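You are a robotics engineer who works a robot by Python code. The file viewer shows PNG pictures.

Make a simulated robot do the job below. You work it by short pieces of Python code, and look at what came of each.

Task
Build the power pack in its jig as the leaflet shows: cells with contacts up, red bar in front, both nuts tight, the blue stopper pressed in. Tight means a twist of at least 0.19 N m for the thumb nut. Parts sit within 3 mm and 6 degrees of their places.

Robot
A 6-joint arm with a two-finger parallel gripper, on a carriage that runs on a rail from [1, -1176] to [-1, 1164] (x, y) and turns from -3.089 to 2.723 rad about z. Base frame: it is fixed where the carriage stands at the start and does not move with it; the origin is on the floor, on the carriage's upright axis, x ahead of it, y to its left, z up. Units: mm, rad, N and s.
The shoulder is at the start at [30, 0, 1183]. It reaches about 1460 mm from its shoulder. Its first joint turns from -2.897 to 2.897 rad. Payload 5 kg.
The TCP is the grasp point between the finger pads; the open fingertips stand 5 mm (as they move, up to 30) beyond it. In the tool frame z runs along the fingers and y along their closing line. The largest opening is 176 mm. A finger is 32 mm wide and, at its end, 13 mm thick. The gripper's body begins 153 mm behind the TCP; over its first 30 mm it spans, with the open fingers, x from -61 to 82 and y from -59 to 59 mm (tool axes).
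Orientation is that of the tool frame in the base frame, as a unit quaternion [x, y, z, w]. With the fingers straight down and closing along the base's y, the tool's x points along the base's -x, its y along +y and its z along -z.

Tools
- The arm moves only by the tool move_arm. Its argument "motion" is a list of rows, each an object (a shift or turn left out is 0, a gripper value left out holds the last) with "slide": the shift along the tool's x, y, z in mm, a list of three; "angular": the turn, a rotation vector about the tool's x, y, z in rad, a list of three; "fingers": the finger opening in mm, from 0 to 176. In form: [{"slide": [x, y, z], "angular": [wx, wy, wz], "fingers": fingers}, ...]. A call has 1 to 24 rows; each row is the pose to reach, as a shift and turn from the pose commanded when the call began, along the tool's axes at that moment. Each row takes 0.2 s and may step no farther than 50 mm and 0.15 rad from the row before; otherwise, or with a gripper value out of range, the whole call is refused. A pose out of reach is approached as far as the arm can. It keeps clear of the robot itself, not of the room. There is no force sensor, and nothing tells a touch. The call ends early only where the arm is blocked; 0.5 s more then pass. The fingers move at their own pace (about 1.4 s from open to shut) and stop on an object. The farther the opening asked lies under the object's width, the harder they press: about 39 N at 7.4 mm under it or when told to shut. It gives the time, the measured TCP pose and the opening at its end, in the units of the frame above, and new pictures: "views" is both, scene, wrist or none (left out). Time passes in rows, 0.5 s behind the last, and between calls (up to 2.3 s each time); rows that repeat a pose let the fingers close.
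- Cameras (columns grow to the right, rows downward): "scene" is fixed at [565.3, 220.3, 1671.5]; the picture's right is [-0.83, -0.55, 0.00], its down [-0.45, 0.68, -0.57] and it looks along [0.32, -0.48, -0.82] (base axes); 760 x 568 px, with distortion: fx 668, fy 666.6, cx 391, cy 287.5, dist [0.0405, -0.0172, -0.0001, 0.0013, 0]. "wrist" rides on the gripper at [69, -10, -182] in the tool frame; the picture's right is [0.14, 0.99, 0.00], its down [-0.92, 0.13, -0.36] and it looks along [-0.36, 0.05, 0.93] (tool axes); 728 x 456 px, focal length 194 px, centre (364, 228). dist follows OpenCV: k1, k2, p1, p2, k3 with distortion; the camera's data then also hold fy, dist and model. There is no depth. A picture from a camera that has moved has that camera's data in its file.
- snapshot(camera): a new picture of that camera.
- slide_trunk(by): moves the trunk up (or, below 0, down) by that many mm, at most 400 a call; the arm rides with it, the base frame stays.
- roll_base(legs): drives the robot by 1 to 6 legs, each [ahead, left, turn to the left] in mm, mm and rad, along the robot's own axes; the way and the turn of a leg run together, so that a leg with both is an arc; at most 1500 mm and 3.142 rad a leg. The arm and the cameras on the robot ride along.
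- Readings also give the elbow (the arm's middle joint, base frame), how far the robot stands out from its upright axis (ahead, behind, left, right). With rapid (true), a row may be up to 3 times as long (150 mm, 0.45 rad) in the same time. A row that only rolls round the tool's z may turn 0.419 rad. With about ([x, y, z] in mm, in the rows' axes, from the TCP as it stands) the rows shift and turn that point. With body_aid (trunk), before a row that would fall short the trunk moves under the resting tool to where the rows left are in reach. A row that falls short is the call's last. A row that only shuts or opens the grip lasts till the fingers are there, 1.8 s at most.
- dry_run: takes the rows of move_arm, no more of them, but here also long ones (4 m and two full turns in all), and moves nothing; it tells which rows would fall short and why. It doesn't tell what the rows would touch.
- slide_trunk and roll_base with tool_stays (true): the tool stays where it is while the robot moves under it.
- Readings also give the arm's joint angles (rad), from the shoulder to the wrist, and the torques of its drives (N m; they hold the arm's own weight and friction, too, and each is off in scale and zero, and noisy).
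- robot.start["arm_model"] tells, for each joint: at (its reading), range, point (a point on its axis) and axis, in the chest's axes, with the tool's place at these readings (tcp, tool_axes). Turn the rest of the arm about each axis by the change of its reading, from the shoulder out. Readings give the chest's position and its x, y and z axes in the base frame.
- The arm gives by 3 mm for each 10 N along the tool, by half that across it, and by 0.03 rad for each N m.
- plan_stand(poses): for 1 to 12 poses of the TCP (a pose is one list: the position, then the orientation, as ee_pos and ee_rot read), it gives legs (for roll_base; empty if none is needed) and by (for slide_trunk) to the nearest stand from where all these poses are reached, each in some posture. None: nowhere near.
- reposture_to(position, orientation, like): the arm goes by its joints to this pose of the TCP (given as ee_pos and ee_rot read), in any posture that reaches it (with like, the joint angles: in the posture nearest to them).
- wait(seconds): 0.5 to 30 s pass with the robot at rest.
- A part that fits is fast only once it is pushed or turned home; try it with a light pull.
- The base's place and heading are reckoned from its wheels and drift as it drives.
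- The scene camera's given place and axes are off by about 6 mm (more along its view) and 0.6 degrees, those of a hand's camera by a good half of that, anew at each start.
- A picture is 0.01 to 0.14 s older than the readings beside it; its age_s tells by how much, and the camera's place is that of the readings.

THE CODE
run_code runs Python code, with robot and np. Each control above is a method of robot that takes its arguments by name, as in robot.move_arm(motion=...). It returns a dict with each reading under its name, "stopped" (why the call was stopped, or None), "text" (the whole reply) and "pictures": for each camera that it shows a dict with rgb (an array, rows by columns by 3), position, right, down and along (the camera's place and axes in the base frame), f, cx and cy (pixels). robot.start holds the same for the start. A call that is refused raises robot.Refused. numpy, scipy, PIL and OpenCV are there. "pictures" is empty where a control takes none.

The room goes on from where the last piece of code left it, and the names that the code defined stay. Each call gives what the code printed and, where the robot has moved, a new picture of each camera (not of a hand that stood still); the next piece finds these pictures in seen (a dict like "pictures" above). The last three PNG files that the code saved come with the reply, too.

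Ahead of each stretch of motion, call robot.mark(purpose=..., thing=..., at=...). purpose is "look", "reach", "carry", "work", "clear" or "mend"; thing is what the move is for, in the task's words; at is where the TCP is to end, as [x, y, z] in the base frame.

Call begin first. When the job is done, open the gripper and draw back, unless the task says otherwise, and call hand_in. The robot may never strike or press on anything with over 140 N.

Request:
begin()

```text
The code runs in /workdir/runs/start0.
clock: 0.0
ee_pos: [656.5, -419.3, 1163.1]
ee_rot: [0.0, 1.0, 0.0, 0.001]
width: 175.8
joint angles: [0.59, 0.49, 0.0, 1.707, 0.0, 0.944, -0.59]
joint torques: [3.14, -76.78, 0.74, -18.66, 0.54, -0.13, -0.09]
elbow: [317.3, -192.3, 1735.3]
trunk travel left (down, up): [-150.0, 200.0]
robot x, y, heading: [1.1, 2.8, 0.006]
stands out: [726.0, 247.0, 1395.0, 1406.0]
chest position: [-0.9, 0.7, 1182.3]
chest axes: [[1.0, 0.0, 0.0], [0.0, 1.0, 0.0], [0.0, 0.0, 1.0]]
at 0 s; pictures: scene, wrist
```

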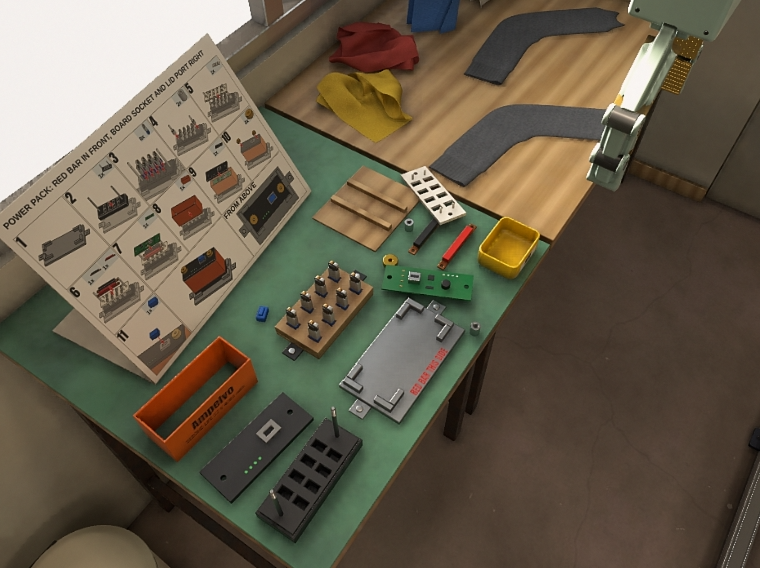

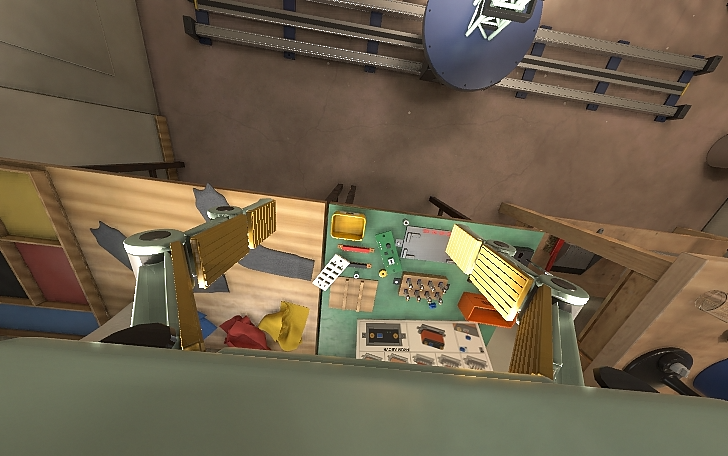

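```python
import numpy as np, cv2
from PIL import Image
print(robot.start.keys())
print(robot.start['arm_model'])
for k,p in robot.start['pictures'].items():
    print(k,{a:b for a,b in p.items() if a!='rgb'})
sc=robot.start['pictures']['scene']
def crop(im,x0,y0,x1,y1,s,name):
    c=Image.fromarray(im[y0:y1,x0:x1]).resize((int((x1-x0)*s),int((y1-y0)*s)),Image.BICUBIC); c.save(name)
crop(sc['rgb'],0,20,330,400,4,'a.png')
crop(sc['rgb'],280,150,560,430,5,'b.png')
crop(sc['rgb'],120,290,400,560,5,'c.png')
```

```text
dict_keys(['stopped', 'text', 'clock', 'ee_pos', 'ee_rot', 'width', 'joint angles', 'joint torques', 'elbow', 'trunk travel left (down, up)', 'robot x, y, heading', 'stands out', 'chest position', 'chest axes', 'pictures', 'arm_model'])
{'at': [0.58957, 0.49026, 0.0, 1.70676, -0.00017, 0.94457, -0.58957], 'range': [[-2.86234, 2.86234], [-1.46608, 2.05949], [0.0, 0.0], [0.03491, 2.56563], [-2.86234, 2.86234], [-2.00713, 2.00713], [-3.00197, 3.00197]], 'point': [[30.0, 0.0, -178.0], [30.0, 0.0, 0.0], [106.3, -51.0, 171.9], [317.2, -192.1, 551.9], [440.5, -274.6, 500.2], [655.9, -418.7, 312.7], [655.9, -418.8, 242.7]], 'axis': [[0.0, 0.0, -1.0], [0.5561, 0.8311, 0.0], [0.0, 0.0, 0.0], [0.5561, 0.8311, 0.0], [0.6735, -0.4506, -0.586], [0.556, 0.8312, -0.0001], [0.0, -0.0001, -1.0]], 'slides': [False, False, False, False, False, False, False], 'tcp': [655.9, -418.8, -20.3], 'tool_axes': [[-1.0, 0.0, 0.0], [0.0, 1.0, -0.0001], [0.0, -0.0001, -1.0]]}
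scene {'position': array([ 565.3,  220.3, 1671.5]), 'right': array([-0.8332, -0.5529,  0.    ]), 'down': array([-0.4535,  0.6833, -0.5722]), 'along': array([ 0.3164, -0.4768, -0.8201]), 'f': 668.0, 'cx': 391.0, 'cy': 287.5, 'fy': 666.6, 'dist': array([ 0.0405, -0.0172, -0.0001,  0.0013,  0.    ]), 'model': 'radial', 'age_s': 0.041}
wrist {'position': array([ 588. , -429.5, 1346.4]), 'right': array([-1.386e-01,  9.903e-01, -4.000e-04]), 'down': array([0.9234, 0.1293, 0.3614]), 'along': array([ 0.358 ,  0.0498, -0.9324]), 'f': 194.5, 'cx': 364.0, 'cy': 228.0, 'age_s': 0.04}
at 0 s; pictures: a.png, b.png, c.png
```

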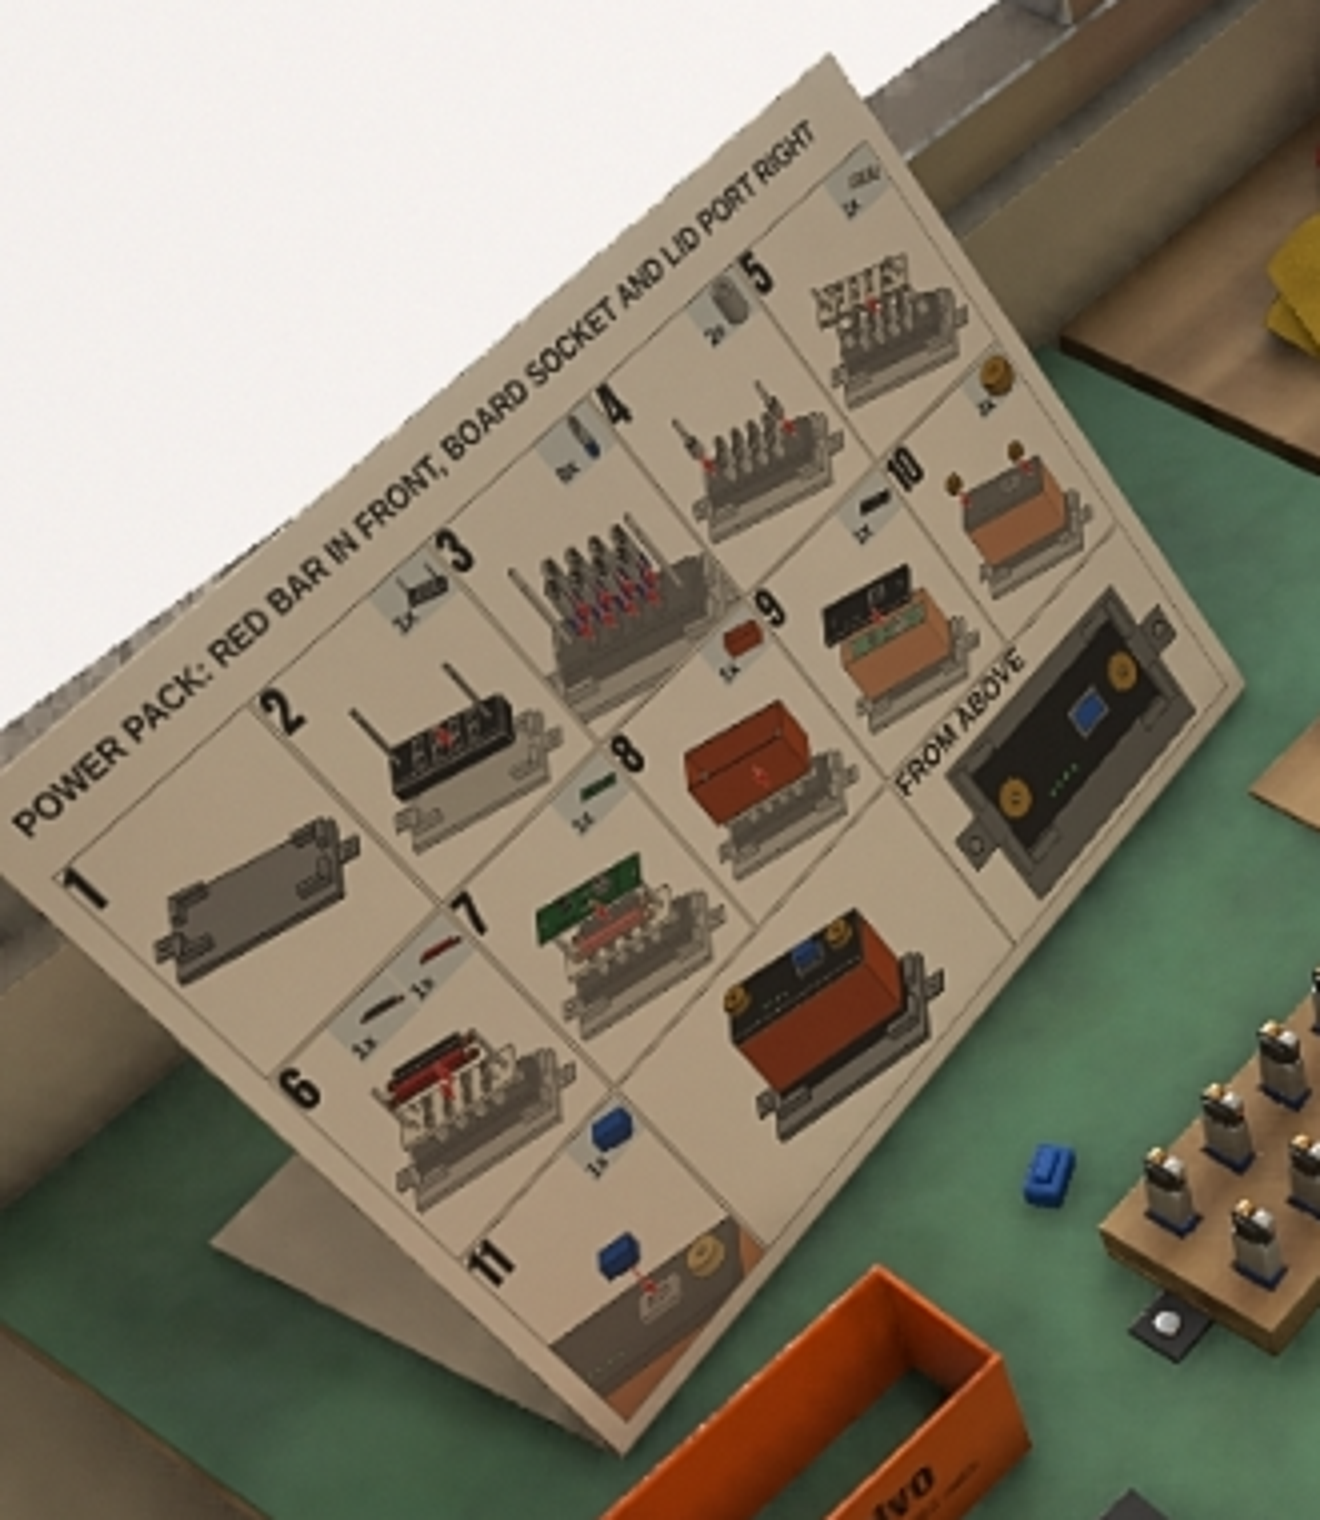

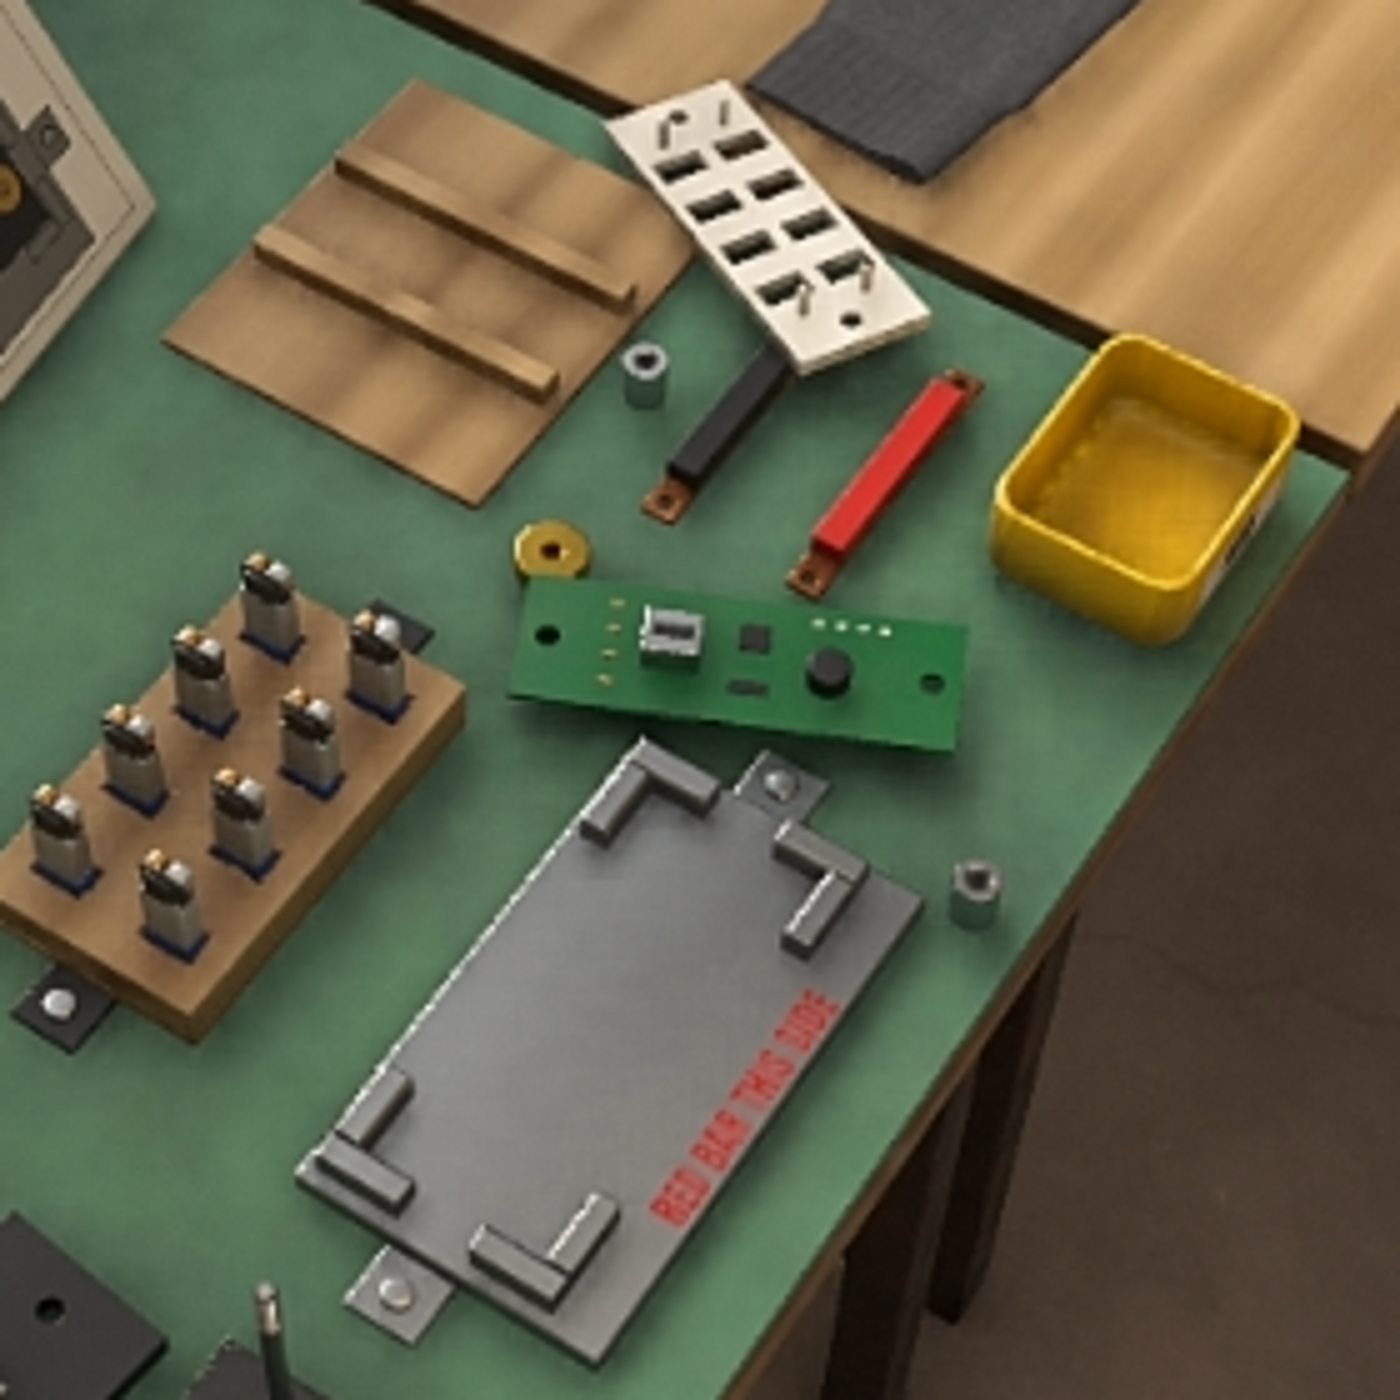

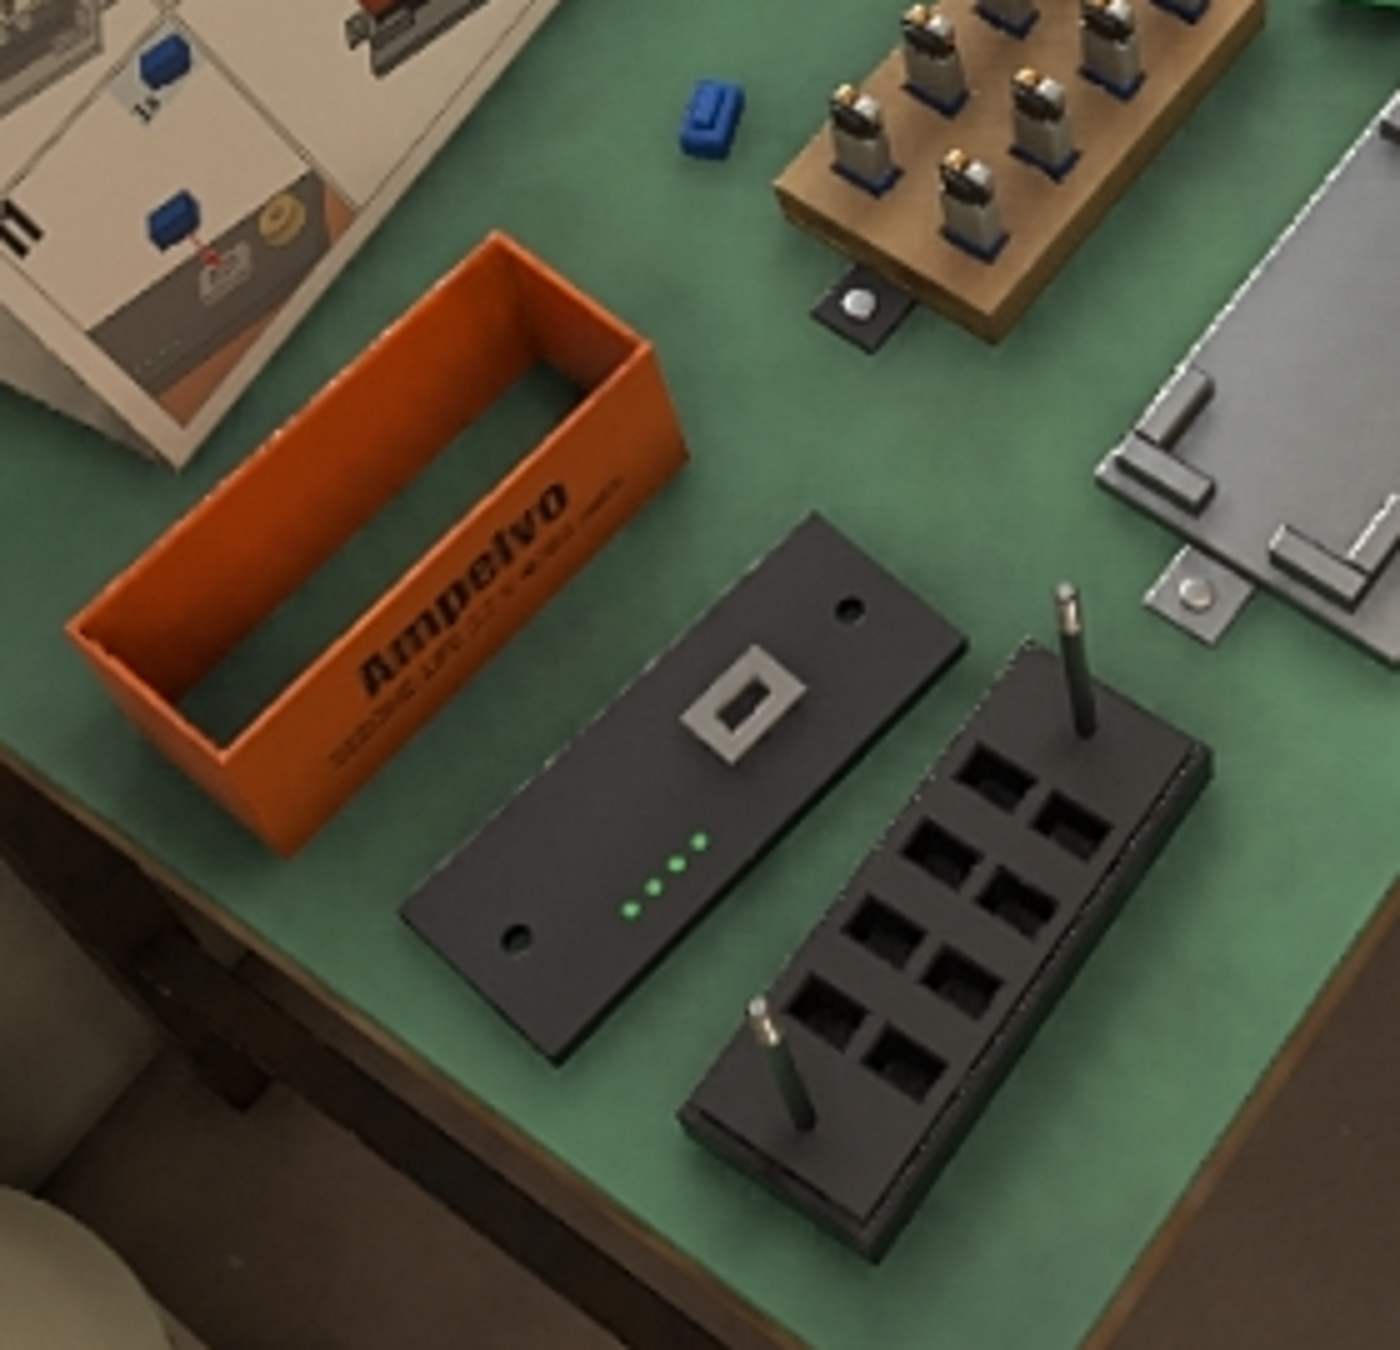

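```python
wr=robot.start['pictures']['wrist']
crop(wr['rgb'],300,190,560,380,6,'a.png')
src=np.float32([[828/4,20+55/4],[1243/4,20+685/4],[622/4,20+1455/4],[-12,20+830/4]])
# order: top right, bottom right, bottom left, top left
src[3]=[-14,222]
W,H=1800,1250
dst=np.float32([[W,0],[W,H],[0,H],[0,0]])
M=cv2.getPerspectiveTransform(src,dst)
Image.fromarray(cv2.warpPerspective(sc['rgb'],M,(W,H),flags=cv2.INTER_CUBIC)).save('b.png')
s2=robot.snapshot(camera='scene')
print(s2.keys(), np.abs(s2['pictures']['scene']['rgb'].astype(int)-sc['rgb']).mean())
```

```text
dict_keys(['stopped', 'text', 'taken', 'pictures']) 0.8001196874227823
at 0 s; pictures: a.png, b.png
```

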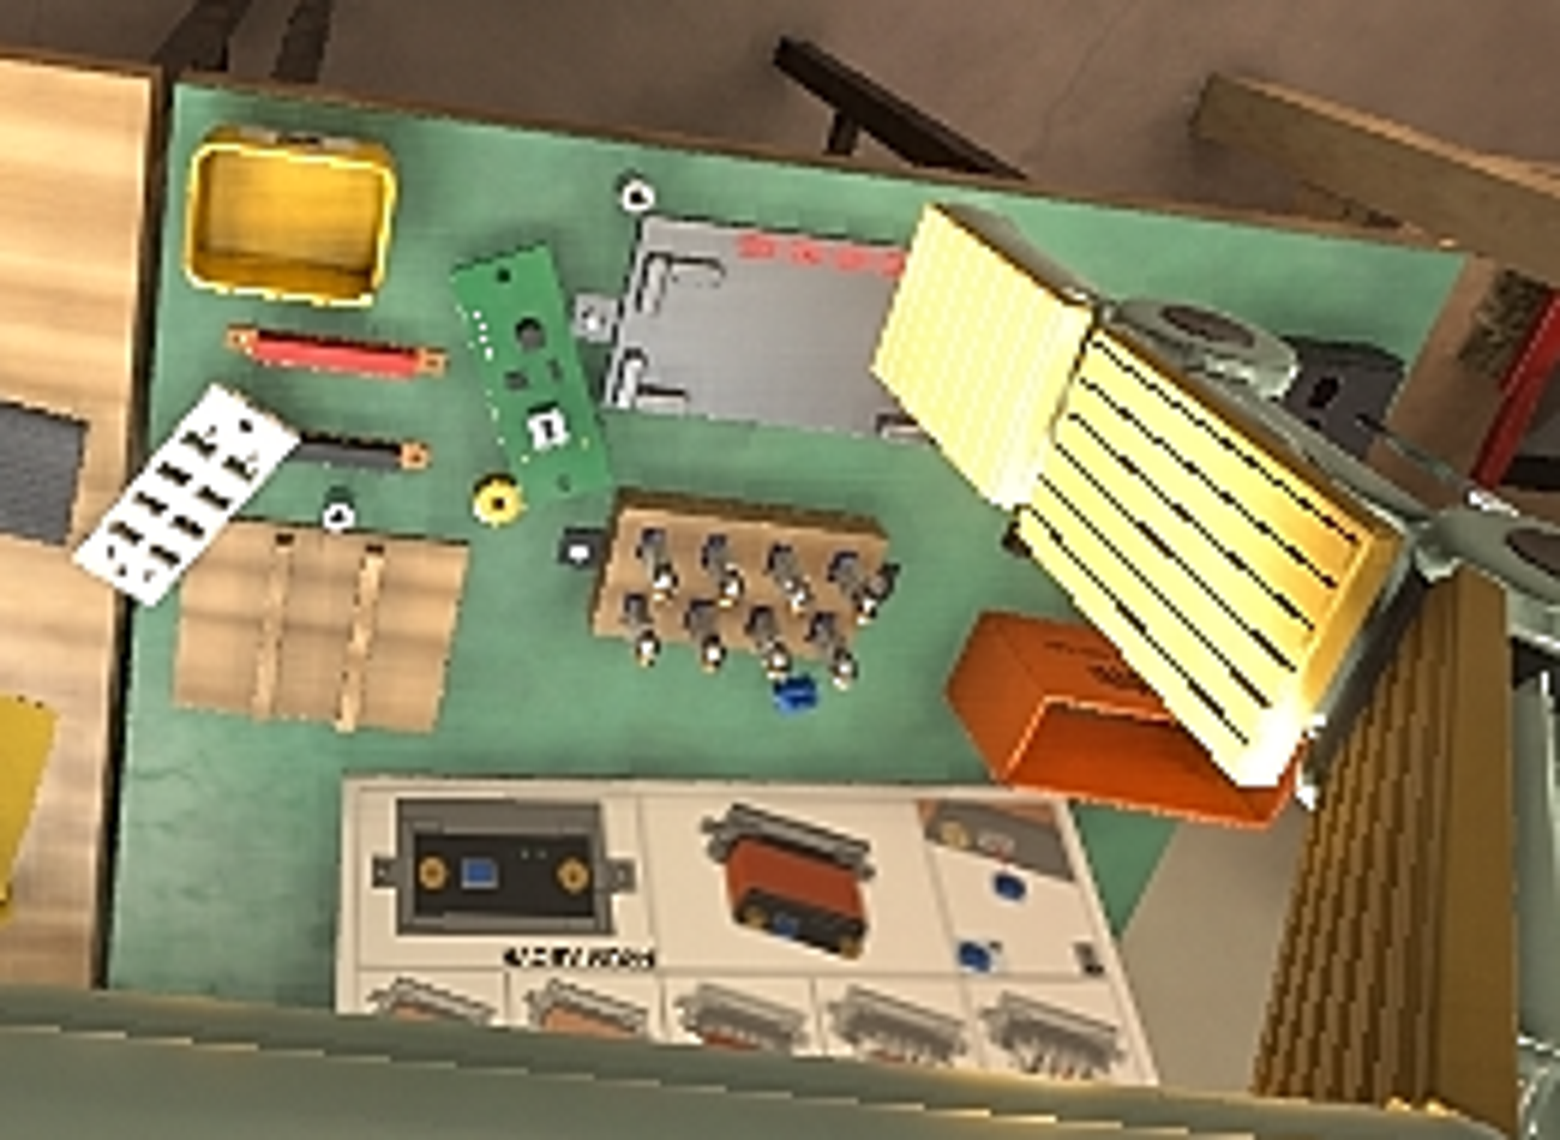

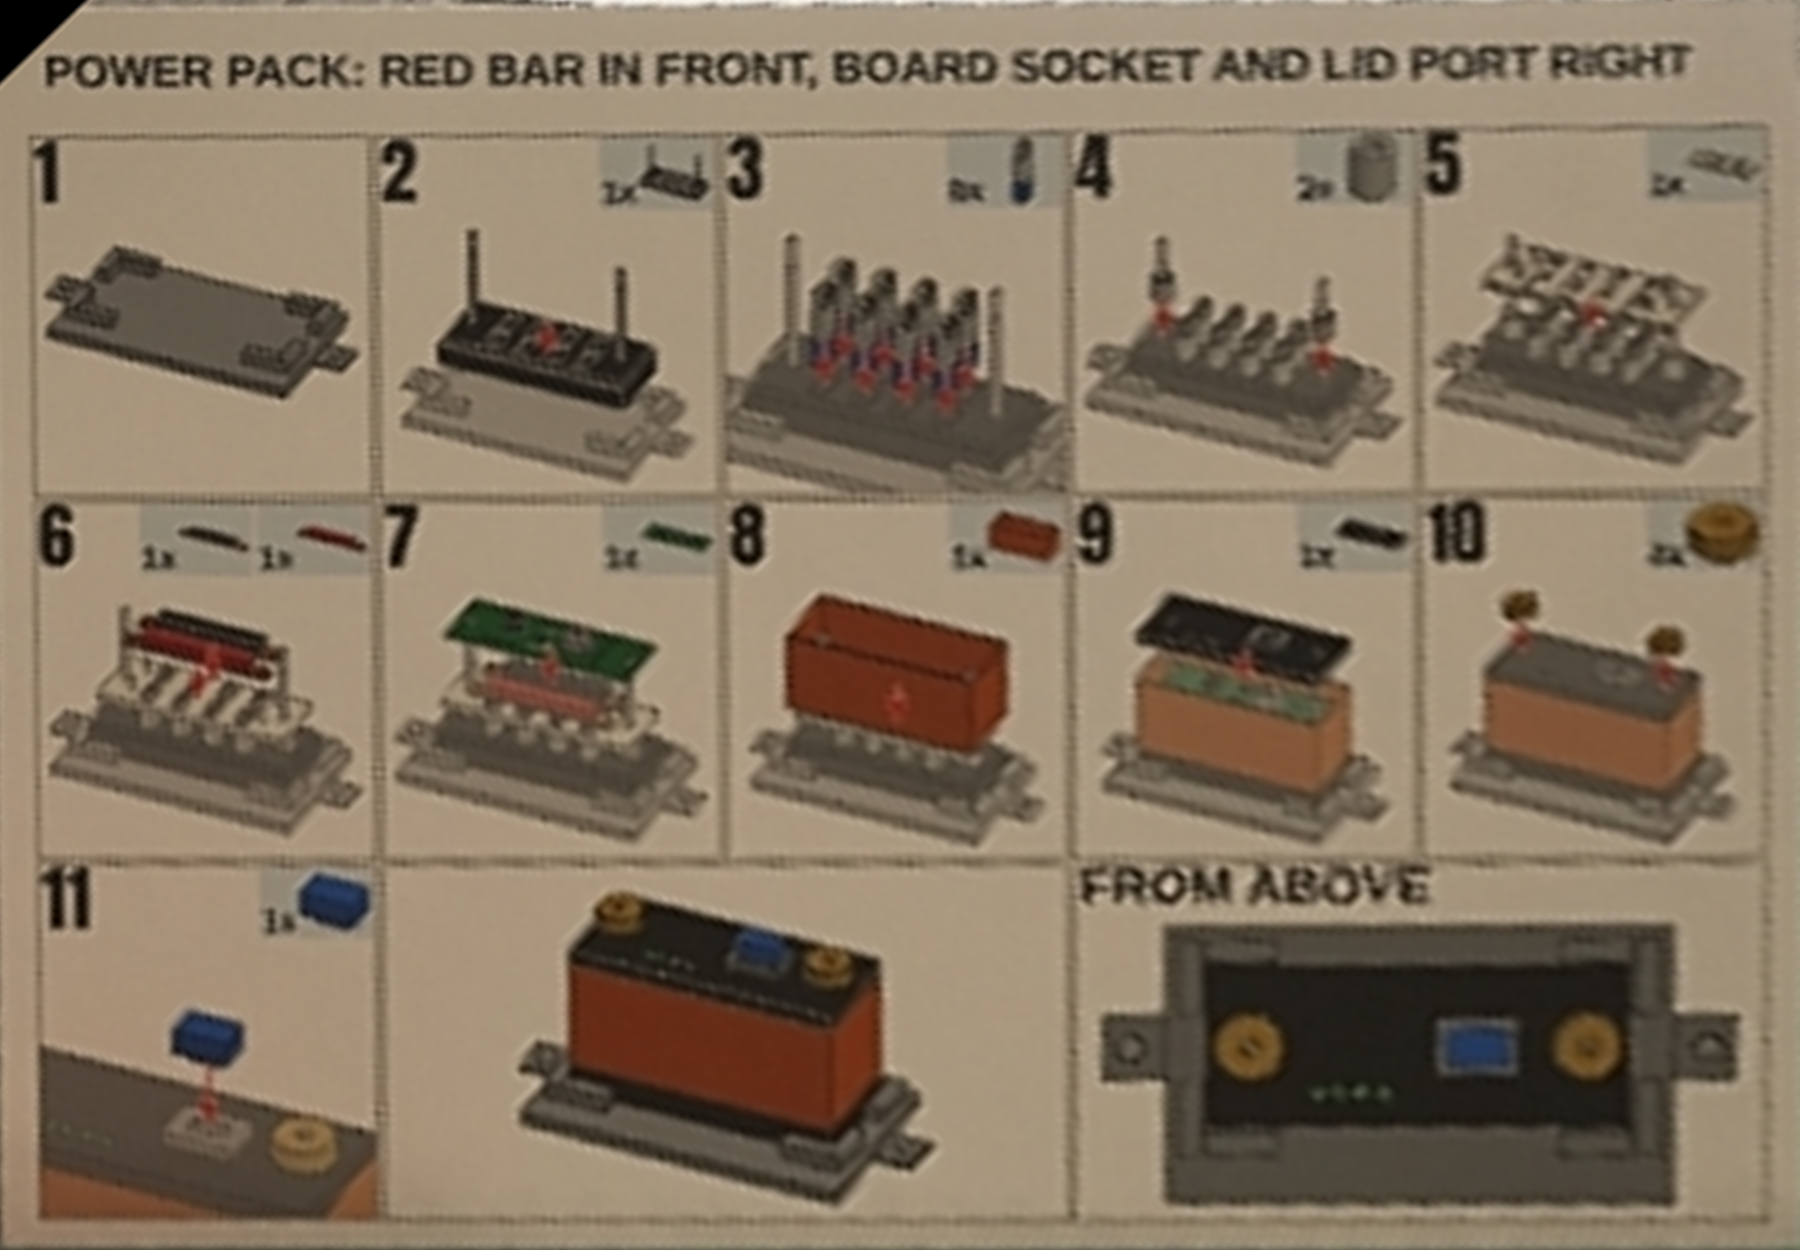

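```python
from scipy.spatial.transform import Rotation as Rot
from scipy.optimize import least_squares
np.set_printoptions(precision=2,suppress=True,linewidth=160)
def camR(c):
    R=np.array([c['right'],c['down'],c['along']],float).T
    u,_,vt=np.linalg.svd(R); return u@vt
def camK(c): return np.array([[c['f'],0,c['cx']],[0,c.get('fy',c['f']),c['cy']],[0,0,1.]])
def camD(c): return np.array(c.get('dist',np.zeros(5)),float)
def ray(c,uv):
    n=cv2.undistortPoints(np.array(uv,float).reshape(-1,1,2),camK(c),camD(c)).reshape(2)
    d=camR(c)@np.array([n[0],n[1],1]); return np.array(c['position'],float),d/np.linalg.norm(d)
def proj(c,P):
    P=np.array(P,float).reshape(-1,3)
    q=(P-c['position'])@camR(c)
    x=q[:,0]/q[:,2];y=q[:,1]/q[:,2]
    k1,k2,p1,p2,k3=camD(c); r2=x*x+y*y; f=1+k1*r2+k2*r2**2+k3*r2**3
    xd=x*f+2*p1*x*y+p2*(r2+2*x*x); yd=y*f+p1*(r2+2*y*y)+2*p2*x*y
    K=camK(c); return np.c_[K[0,0]*xd+K[0,2],K[1,1]*yd+K[1,2]]
def onz(c,uv,z):
    o,d=ray(c,uv); return o+d*(z-o[2])/d[2]
def tri(*obs):
    A=np.zeros((3,3));b=np.zeros(3);rs=[]
    for c,uv in obs:
        o,d=ray(c,uv);M=np.eye(3)-np.outer(d,d);A+=M;b+=M@o;rs.append((o,M))
    P=np.linalg.solve(A,b); return P,[round(float(np.linalg.norm(M@(P-o))),1) for o,M in rs]
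S=lambda u,v:(280+u/5,150+v/5)
Wp=lambda u,v:(300+u/6,190+v/6)
for n,a,b in [('spacerA',S(977,880),Wp(637,196)),('nut',S(551,550),Wp(497,502)),('spacerB',S(645,360),Wp(339,515)),
 ('redend',S(808,577),Wp(430,361)),('redend2',S(960,381),Wp(240,339)),('blackend',S(665,501),Wp(415,456)),('jigscrew',S(778,784),Wp(592,318)),
 ('rackscrew',S(385,622),Wp(578,551)),('pcbhole1',S(931,683),Wp(503,275)),('pcbhole2',S(547,634),Wp(565,484)),('white c1',S(930,318),Wp(215,385)),('white c2',S(803,366),Wp(300,433)),
 ('white c3',S(607,123),Wp(148,606)),('white c4',S(726,81),Wp(73,557)),('wood c',S(478,503),Wp(468,545)),('wood c2',S(163,341),Wp(436,731)),('stopper',(120+712/5,290+108/5),Wp(797,695)),
 ('jigcorner',S(922,903),Wp(645,218)),('tablecorner',S(1347,472),Wp(175,85)),('cell',S(375,630),Wp(664,583))]:
    print(n,*tri((sc,a),(wr,b)))
crop(sc['rgb'],235,290,295,340,16,'a.png')
crop(sc['rgb'],380,155,490,265,12,'b.png')
crop(sc['rgb'],370,240,500,345,11,'c.png')
```

```text
spacerA [ 752.52 -284.63  823.6 ] [3.2, 3.2]
nut [ 928.88 -320.04  822.64] [5.2, 5.2]
spacerB [ 945.47 -401.47  826.44] [5.5, 5.5]
redend [ 859.76 -366.12  807.03] [4.8, 4.8]
redend2 [ 859.48 -464.24  808.9 ] [5.1, 5.1]
blackend [ 914.43 -365.5   810.25] [5.4, 5.4]
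jigscrew [ 823.79 -289.31  810.53] [3.5, 3.5]
rackscrew [ 958.27 -270.06  817.18] [4.3, 4.3]
pcbhole1 [ 800.68 -340.22  823.36] [4.2, 4.2]
pcbhole2 [ 909.42 -288.24  828.17] [5.2, 5.2]
white c1 [ 878.24 -472.84  822.95] [6.5, 6.5]
white c2 [ 899.86 -427.63  826.27] [4.8, 4.8]
white c3 [1023.05 -496.8   816.69] [8.1, 8.1]
white c4 [ 999.92 -540.33  813.02] [7.4, 7.4]
wood c [ 963.56 -328.93  813.89] [5.6, 5.6]
wood c2 [1090.15 -326.39  817.52] [6.4, 6.4]
stopper [1033.3  -129.97  823.92] [3.6, 3.6]
jigcorner [ 765.6  -275.23  812.73] [4.2, 4.2]
tablecorner [ 735.77 -509.72  795.68] [4.2, 4.2]
cell [ 936.98 -238.33  865.5 ] [4.2, 4.2]
at 0 s; pictures: a.png, b.png, c.png
```

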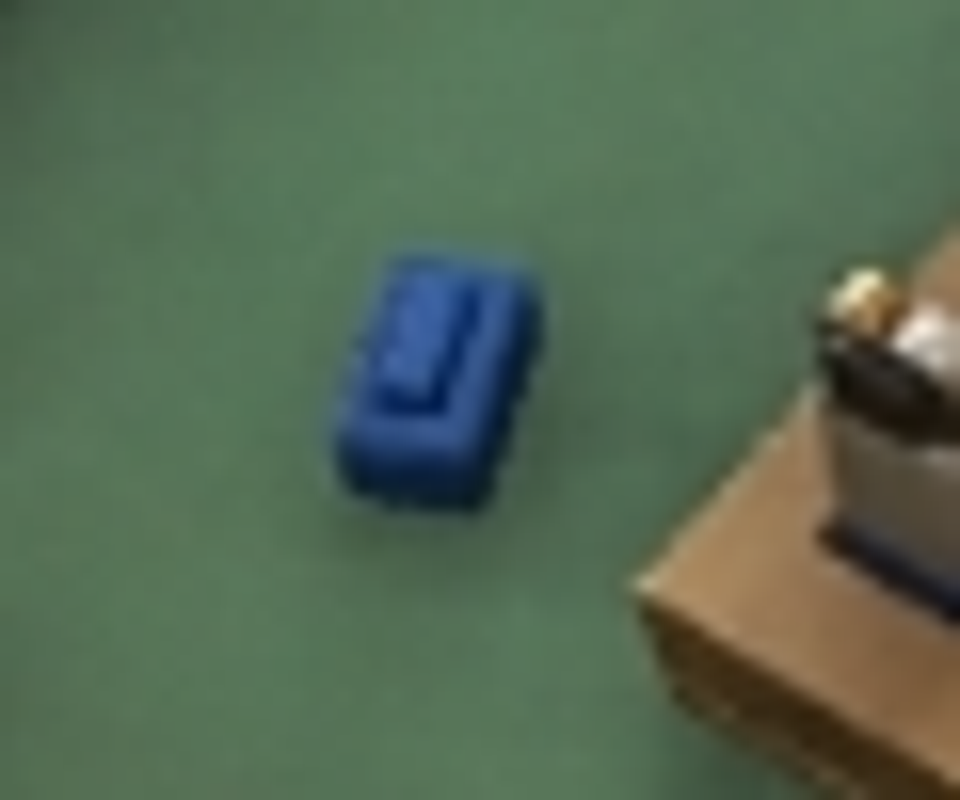

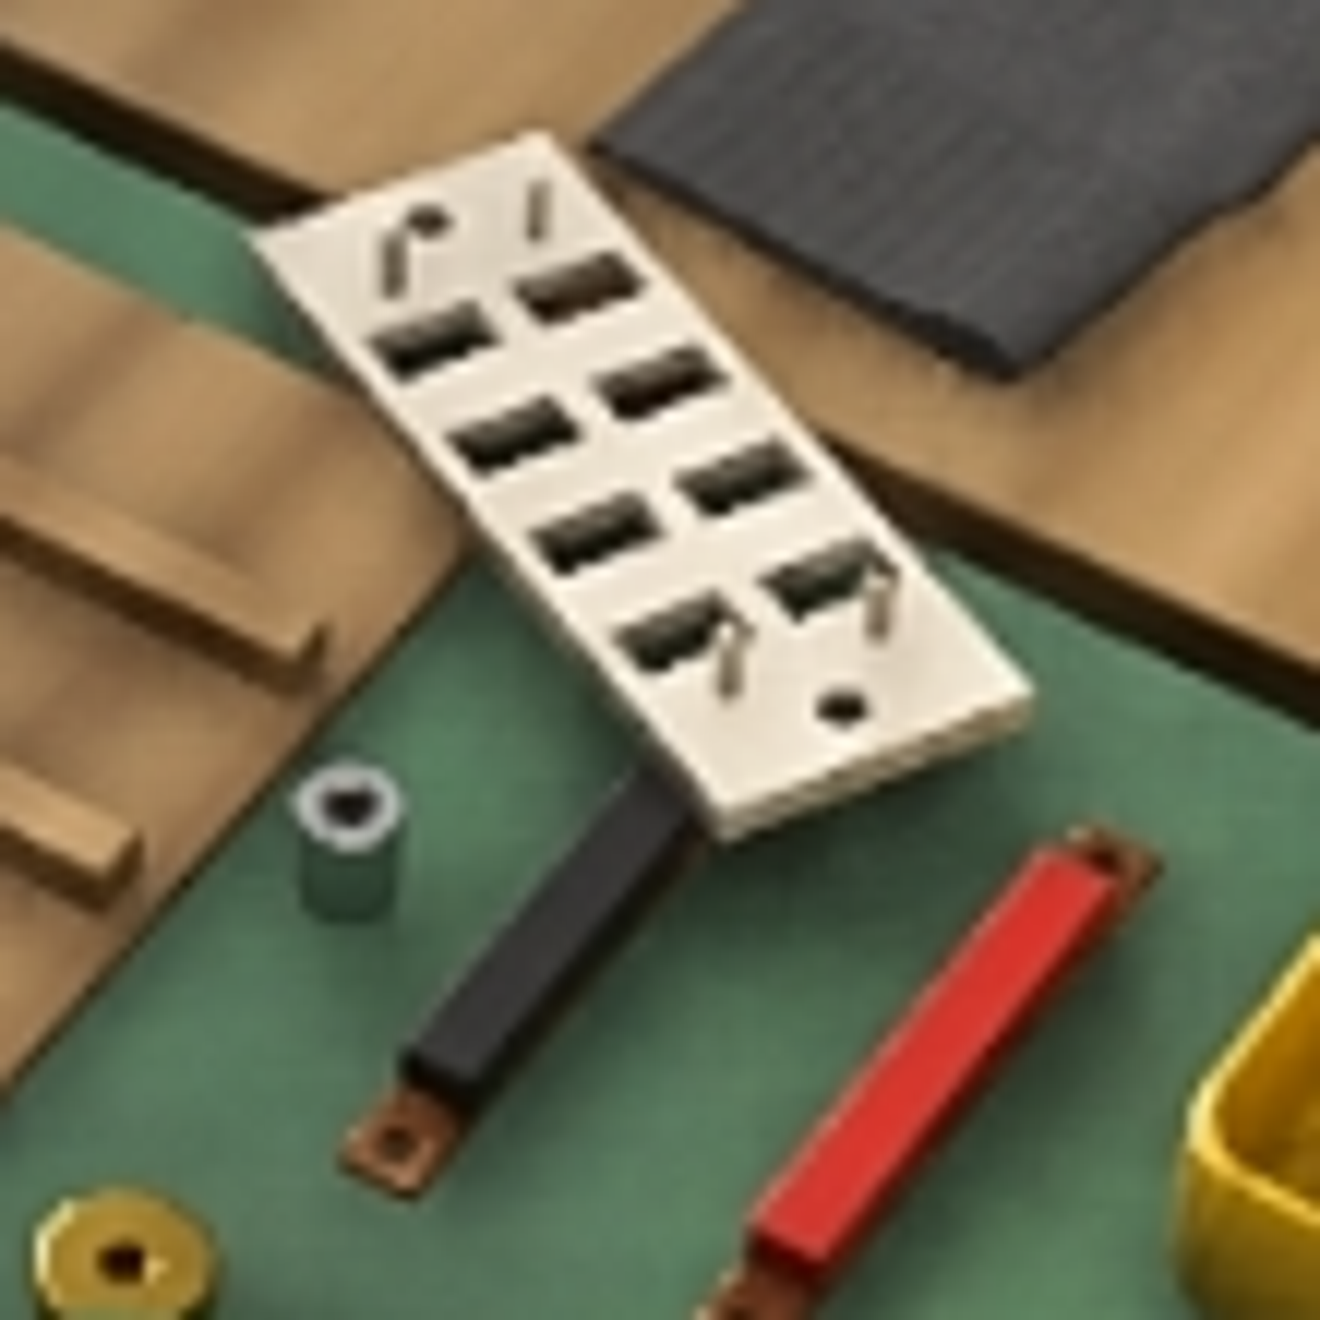

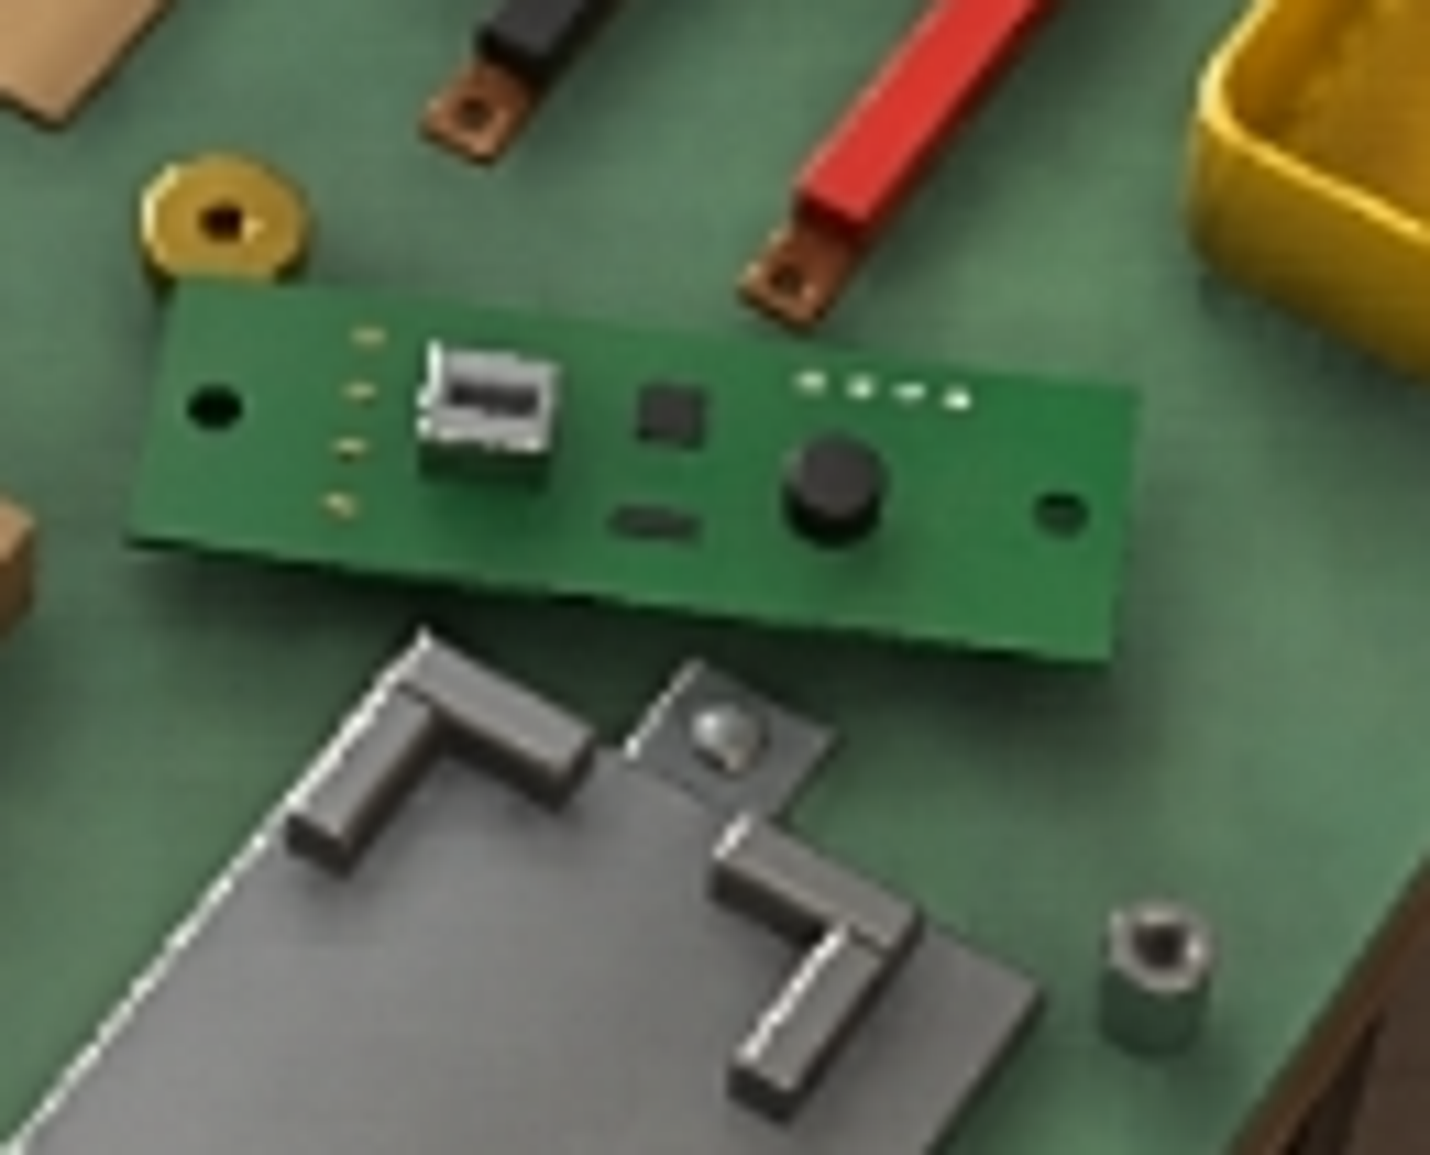

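```python
import time
C=lambda u,v:(120+u/5,290+v/5)
T0=805
print('pockets');
for p in [(995,775),(1072,825),(941,852),(1017,903),(884,931),(961,982),(826,1011),(903,1064)]: print(onz(sc,C(*p),T0+22))
print('pocket corners',[onz(sc,C(*p),T0+22) for p in [(975,742),(1036,779),(1014,810),(954,773)]])
print('base corners',[onz(sc,C(*p),T0+22) for p in [(1030,640),(1203,745),(866,1226),(692,1108)]])
print('studs',[onz(sc,C(*p),T0+22) for p in [(1086,733),(806,1125)]])
for zz in (80,90,100): print('studtop',zz,[onz(sc,C(*p),T0+zz) for p in [(1066,590),(759,1003)]])
print('lid',[onz(sc,C(*p),T0+5) for p in [(815,513),(968,638),(555,1055),(400,912),(850,608),(516,938),(743,703)]])
for zz in (55,65): print('case top',[onz(sc,C(*p),T0+zz) for p in [(497,233),(652,347),(224,766),(67,630)]])
print('case bottom',[onz(sc,C(*p),T0) for p in [(688,457),(287,857)]])
print('cells bottom',[onz(sc,S(*p),T0+20) for p in [(270,640),(380,700),(205,715),(313,778),(137,792),(245,857),(66,872),(175,938)]])
print('jig inner',[onz(sc,S(*p),T0+14) for p in [(645,765),(835,870),(548,1262),(350,1145)]])
crop(sc['rgb'],270,250,385,365,12,'a.png')
crop(sc['rgb'],245,395,375,550,9,'b.png')
crop(sc['rgb'],580,0,760,200,6,'c.png')
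```

```text
pockets
[829.85  -6.26 827.  ]
[804.77  -6.46 827.  ]
[828.89  18.23 827.  ]
[804.23  18.16 827.  ]
[828.29  42.86 827.  ]
[803.76  42.44 827.  ]
[827.75  67.12 827.  ]
[803.27  66.88 827.  ]
pocket corners [array([839.83, -10.64, 827.  ]), array([820.16, -11.35, 827.  ]), array([819.88,  -1.34, 827.  ]), array([839.22,  -0.72, 827.  ])]
base corners [array([845.08, -42.01, 827.  ]), array([788.83, -43.42, 827.  ]), array([786.58, 102.71, 827.  ]), array([840.34, 104.31, 827.  ])]
studs [array([816.73, -28.96, 827.  ]), array([814.06,  91.96, 827.  ])]
studtop 80 [array([826.42, -40.01, 885.  ]), array([824.1 ,  84.86, 885.  ])]
studtop 90 [array([823.1, -36.7, 895. ]), array([820.81,  86.59, 895.  ])]
studtop 100 [array([819.78, -33.39, 905.  ]), array([817.52,  88.31, 905.  ])]
lid [array([924.56, -44.65, 810.  ]), array([865.36, -38.31, 810.  ]), array([883.8 , 110.96, 810.  ]), array([942.69, 105.08, 810.  ]), array([898.14, -27.35, 810.  ]), array([912.65,  93.61, 810.  ]), array([904.97,  10.68, 810.  ])]
case top [array([1032.83,  -47.73,  860.  ]), array([972.75, -43.81, 860.  ]), array([984.09, 108.19, 860.  ]), array([1044.56,  103.62,  860.  ])]
case top [array([1027.07,  -44.43,  870.  ]), array([967.72, -40.56, 870.  ]), array([978.93, 109.57, 870.  ]), array([1038.66,  105.05,  870.  ])]
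case bottom [array([968.24, -39.91, 805.  ]), array([980.3, 109.8, 805. ])]
cells bottom [array([ 976.02, -237.74,  825.  ]), array([ 934.22, -238.08,  825.  ]), array([ 975.77, -203.77,  825.  ]), array([ 934.49, -203.3 ,  825.  ]), array([ 975.84, -169.78,  825.  ]), array([ 934.79, -169.19,  825.  ]), array([ 975.99, -135.55,  825.  ]), array([ 935.15, -135.29,  825.  ])]
jig inner [array([ 855.19, -266.4 ,  819.  ]), array([ 787.36, -266.03,  819.  ]), array([ 788.11, -111.9 ,  819.  ]), array([ 854.96, -110.92,  819.  ])]
at 0 s; pictures: a.png, b.png, c.png
```

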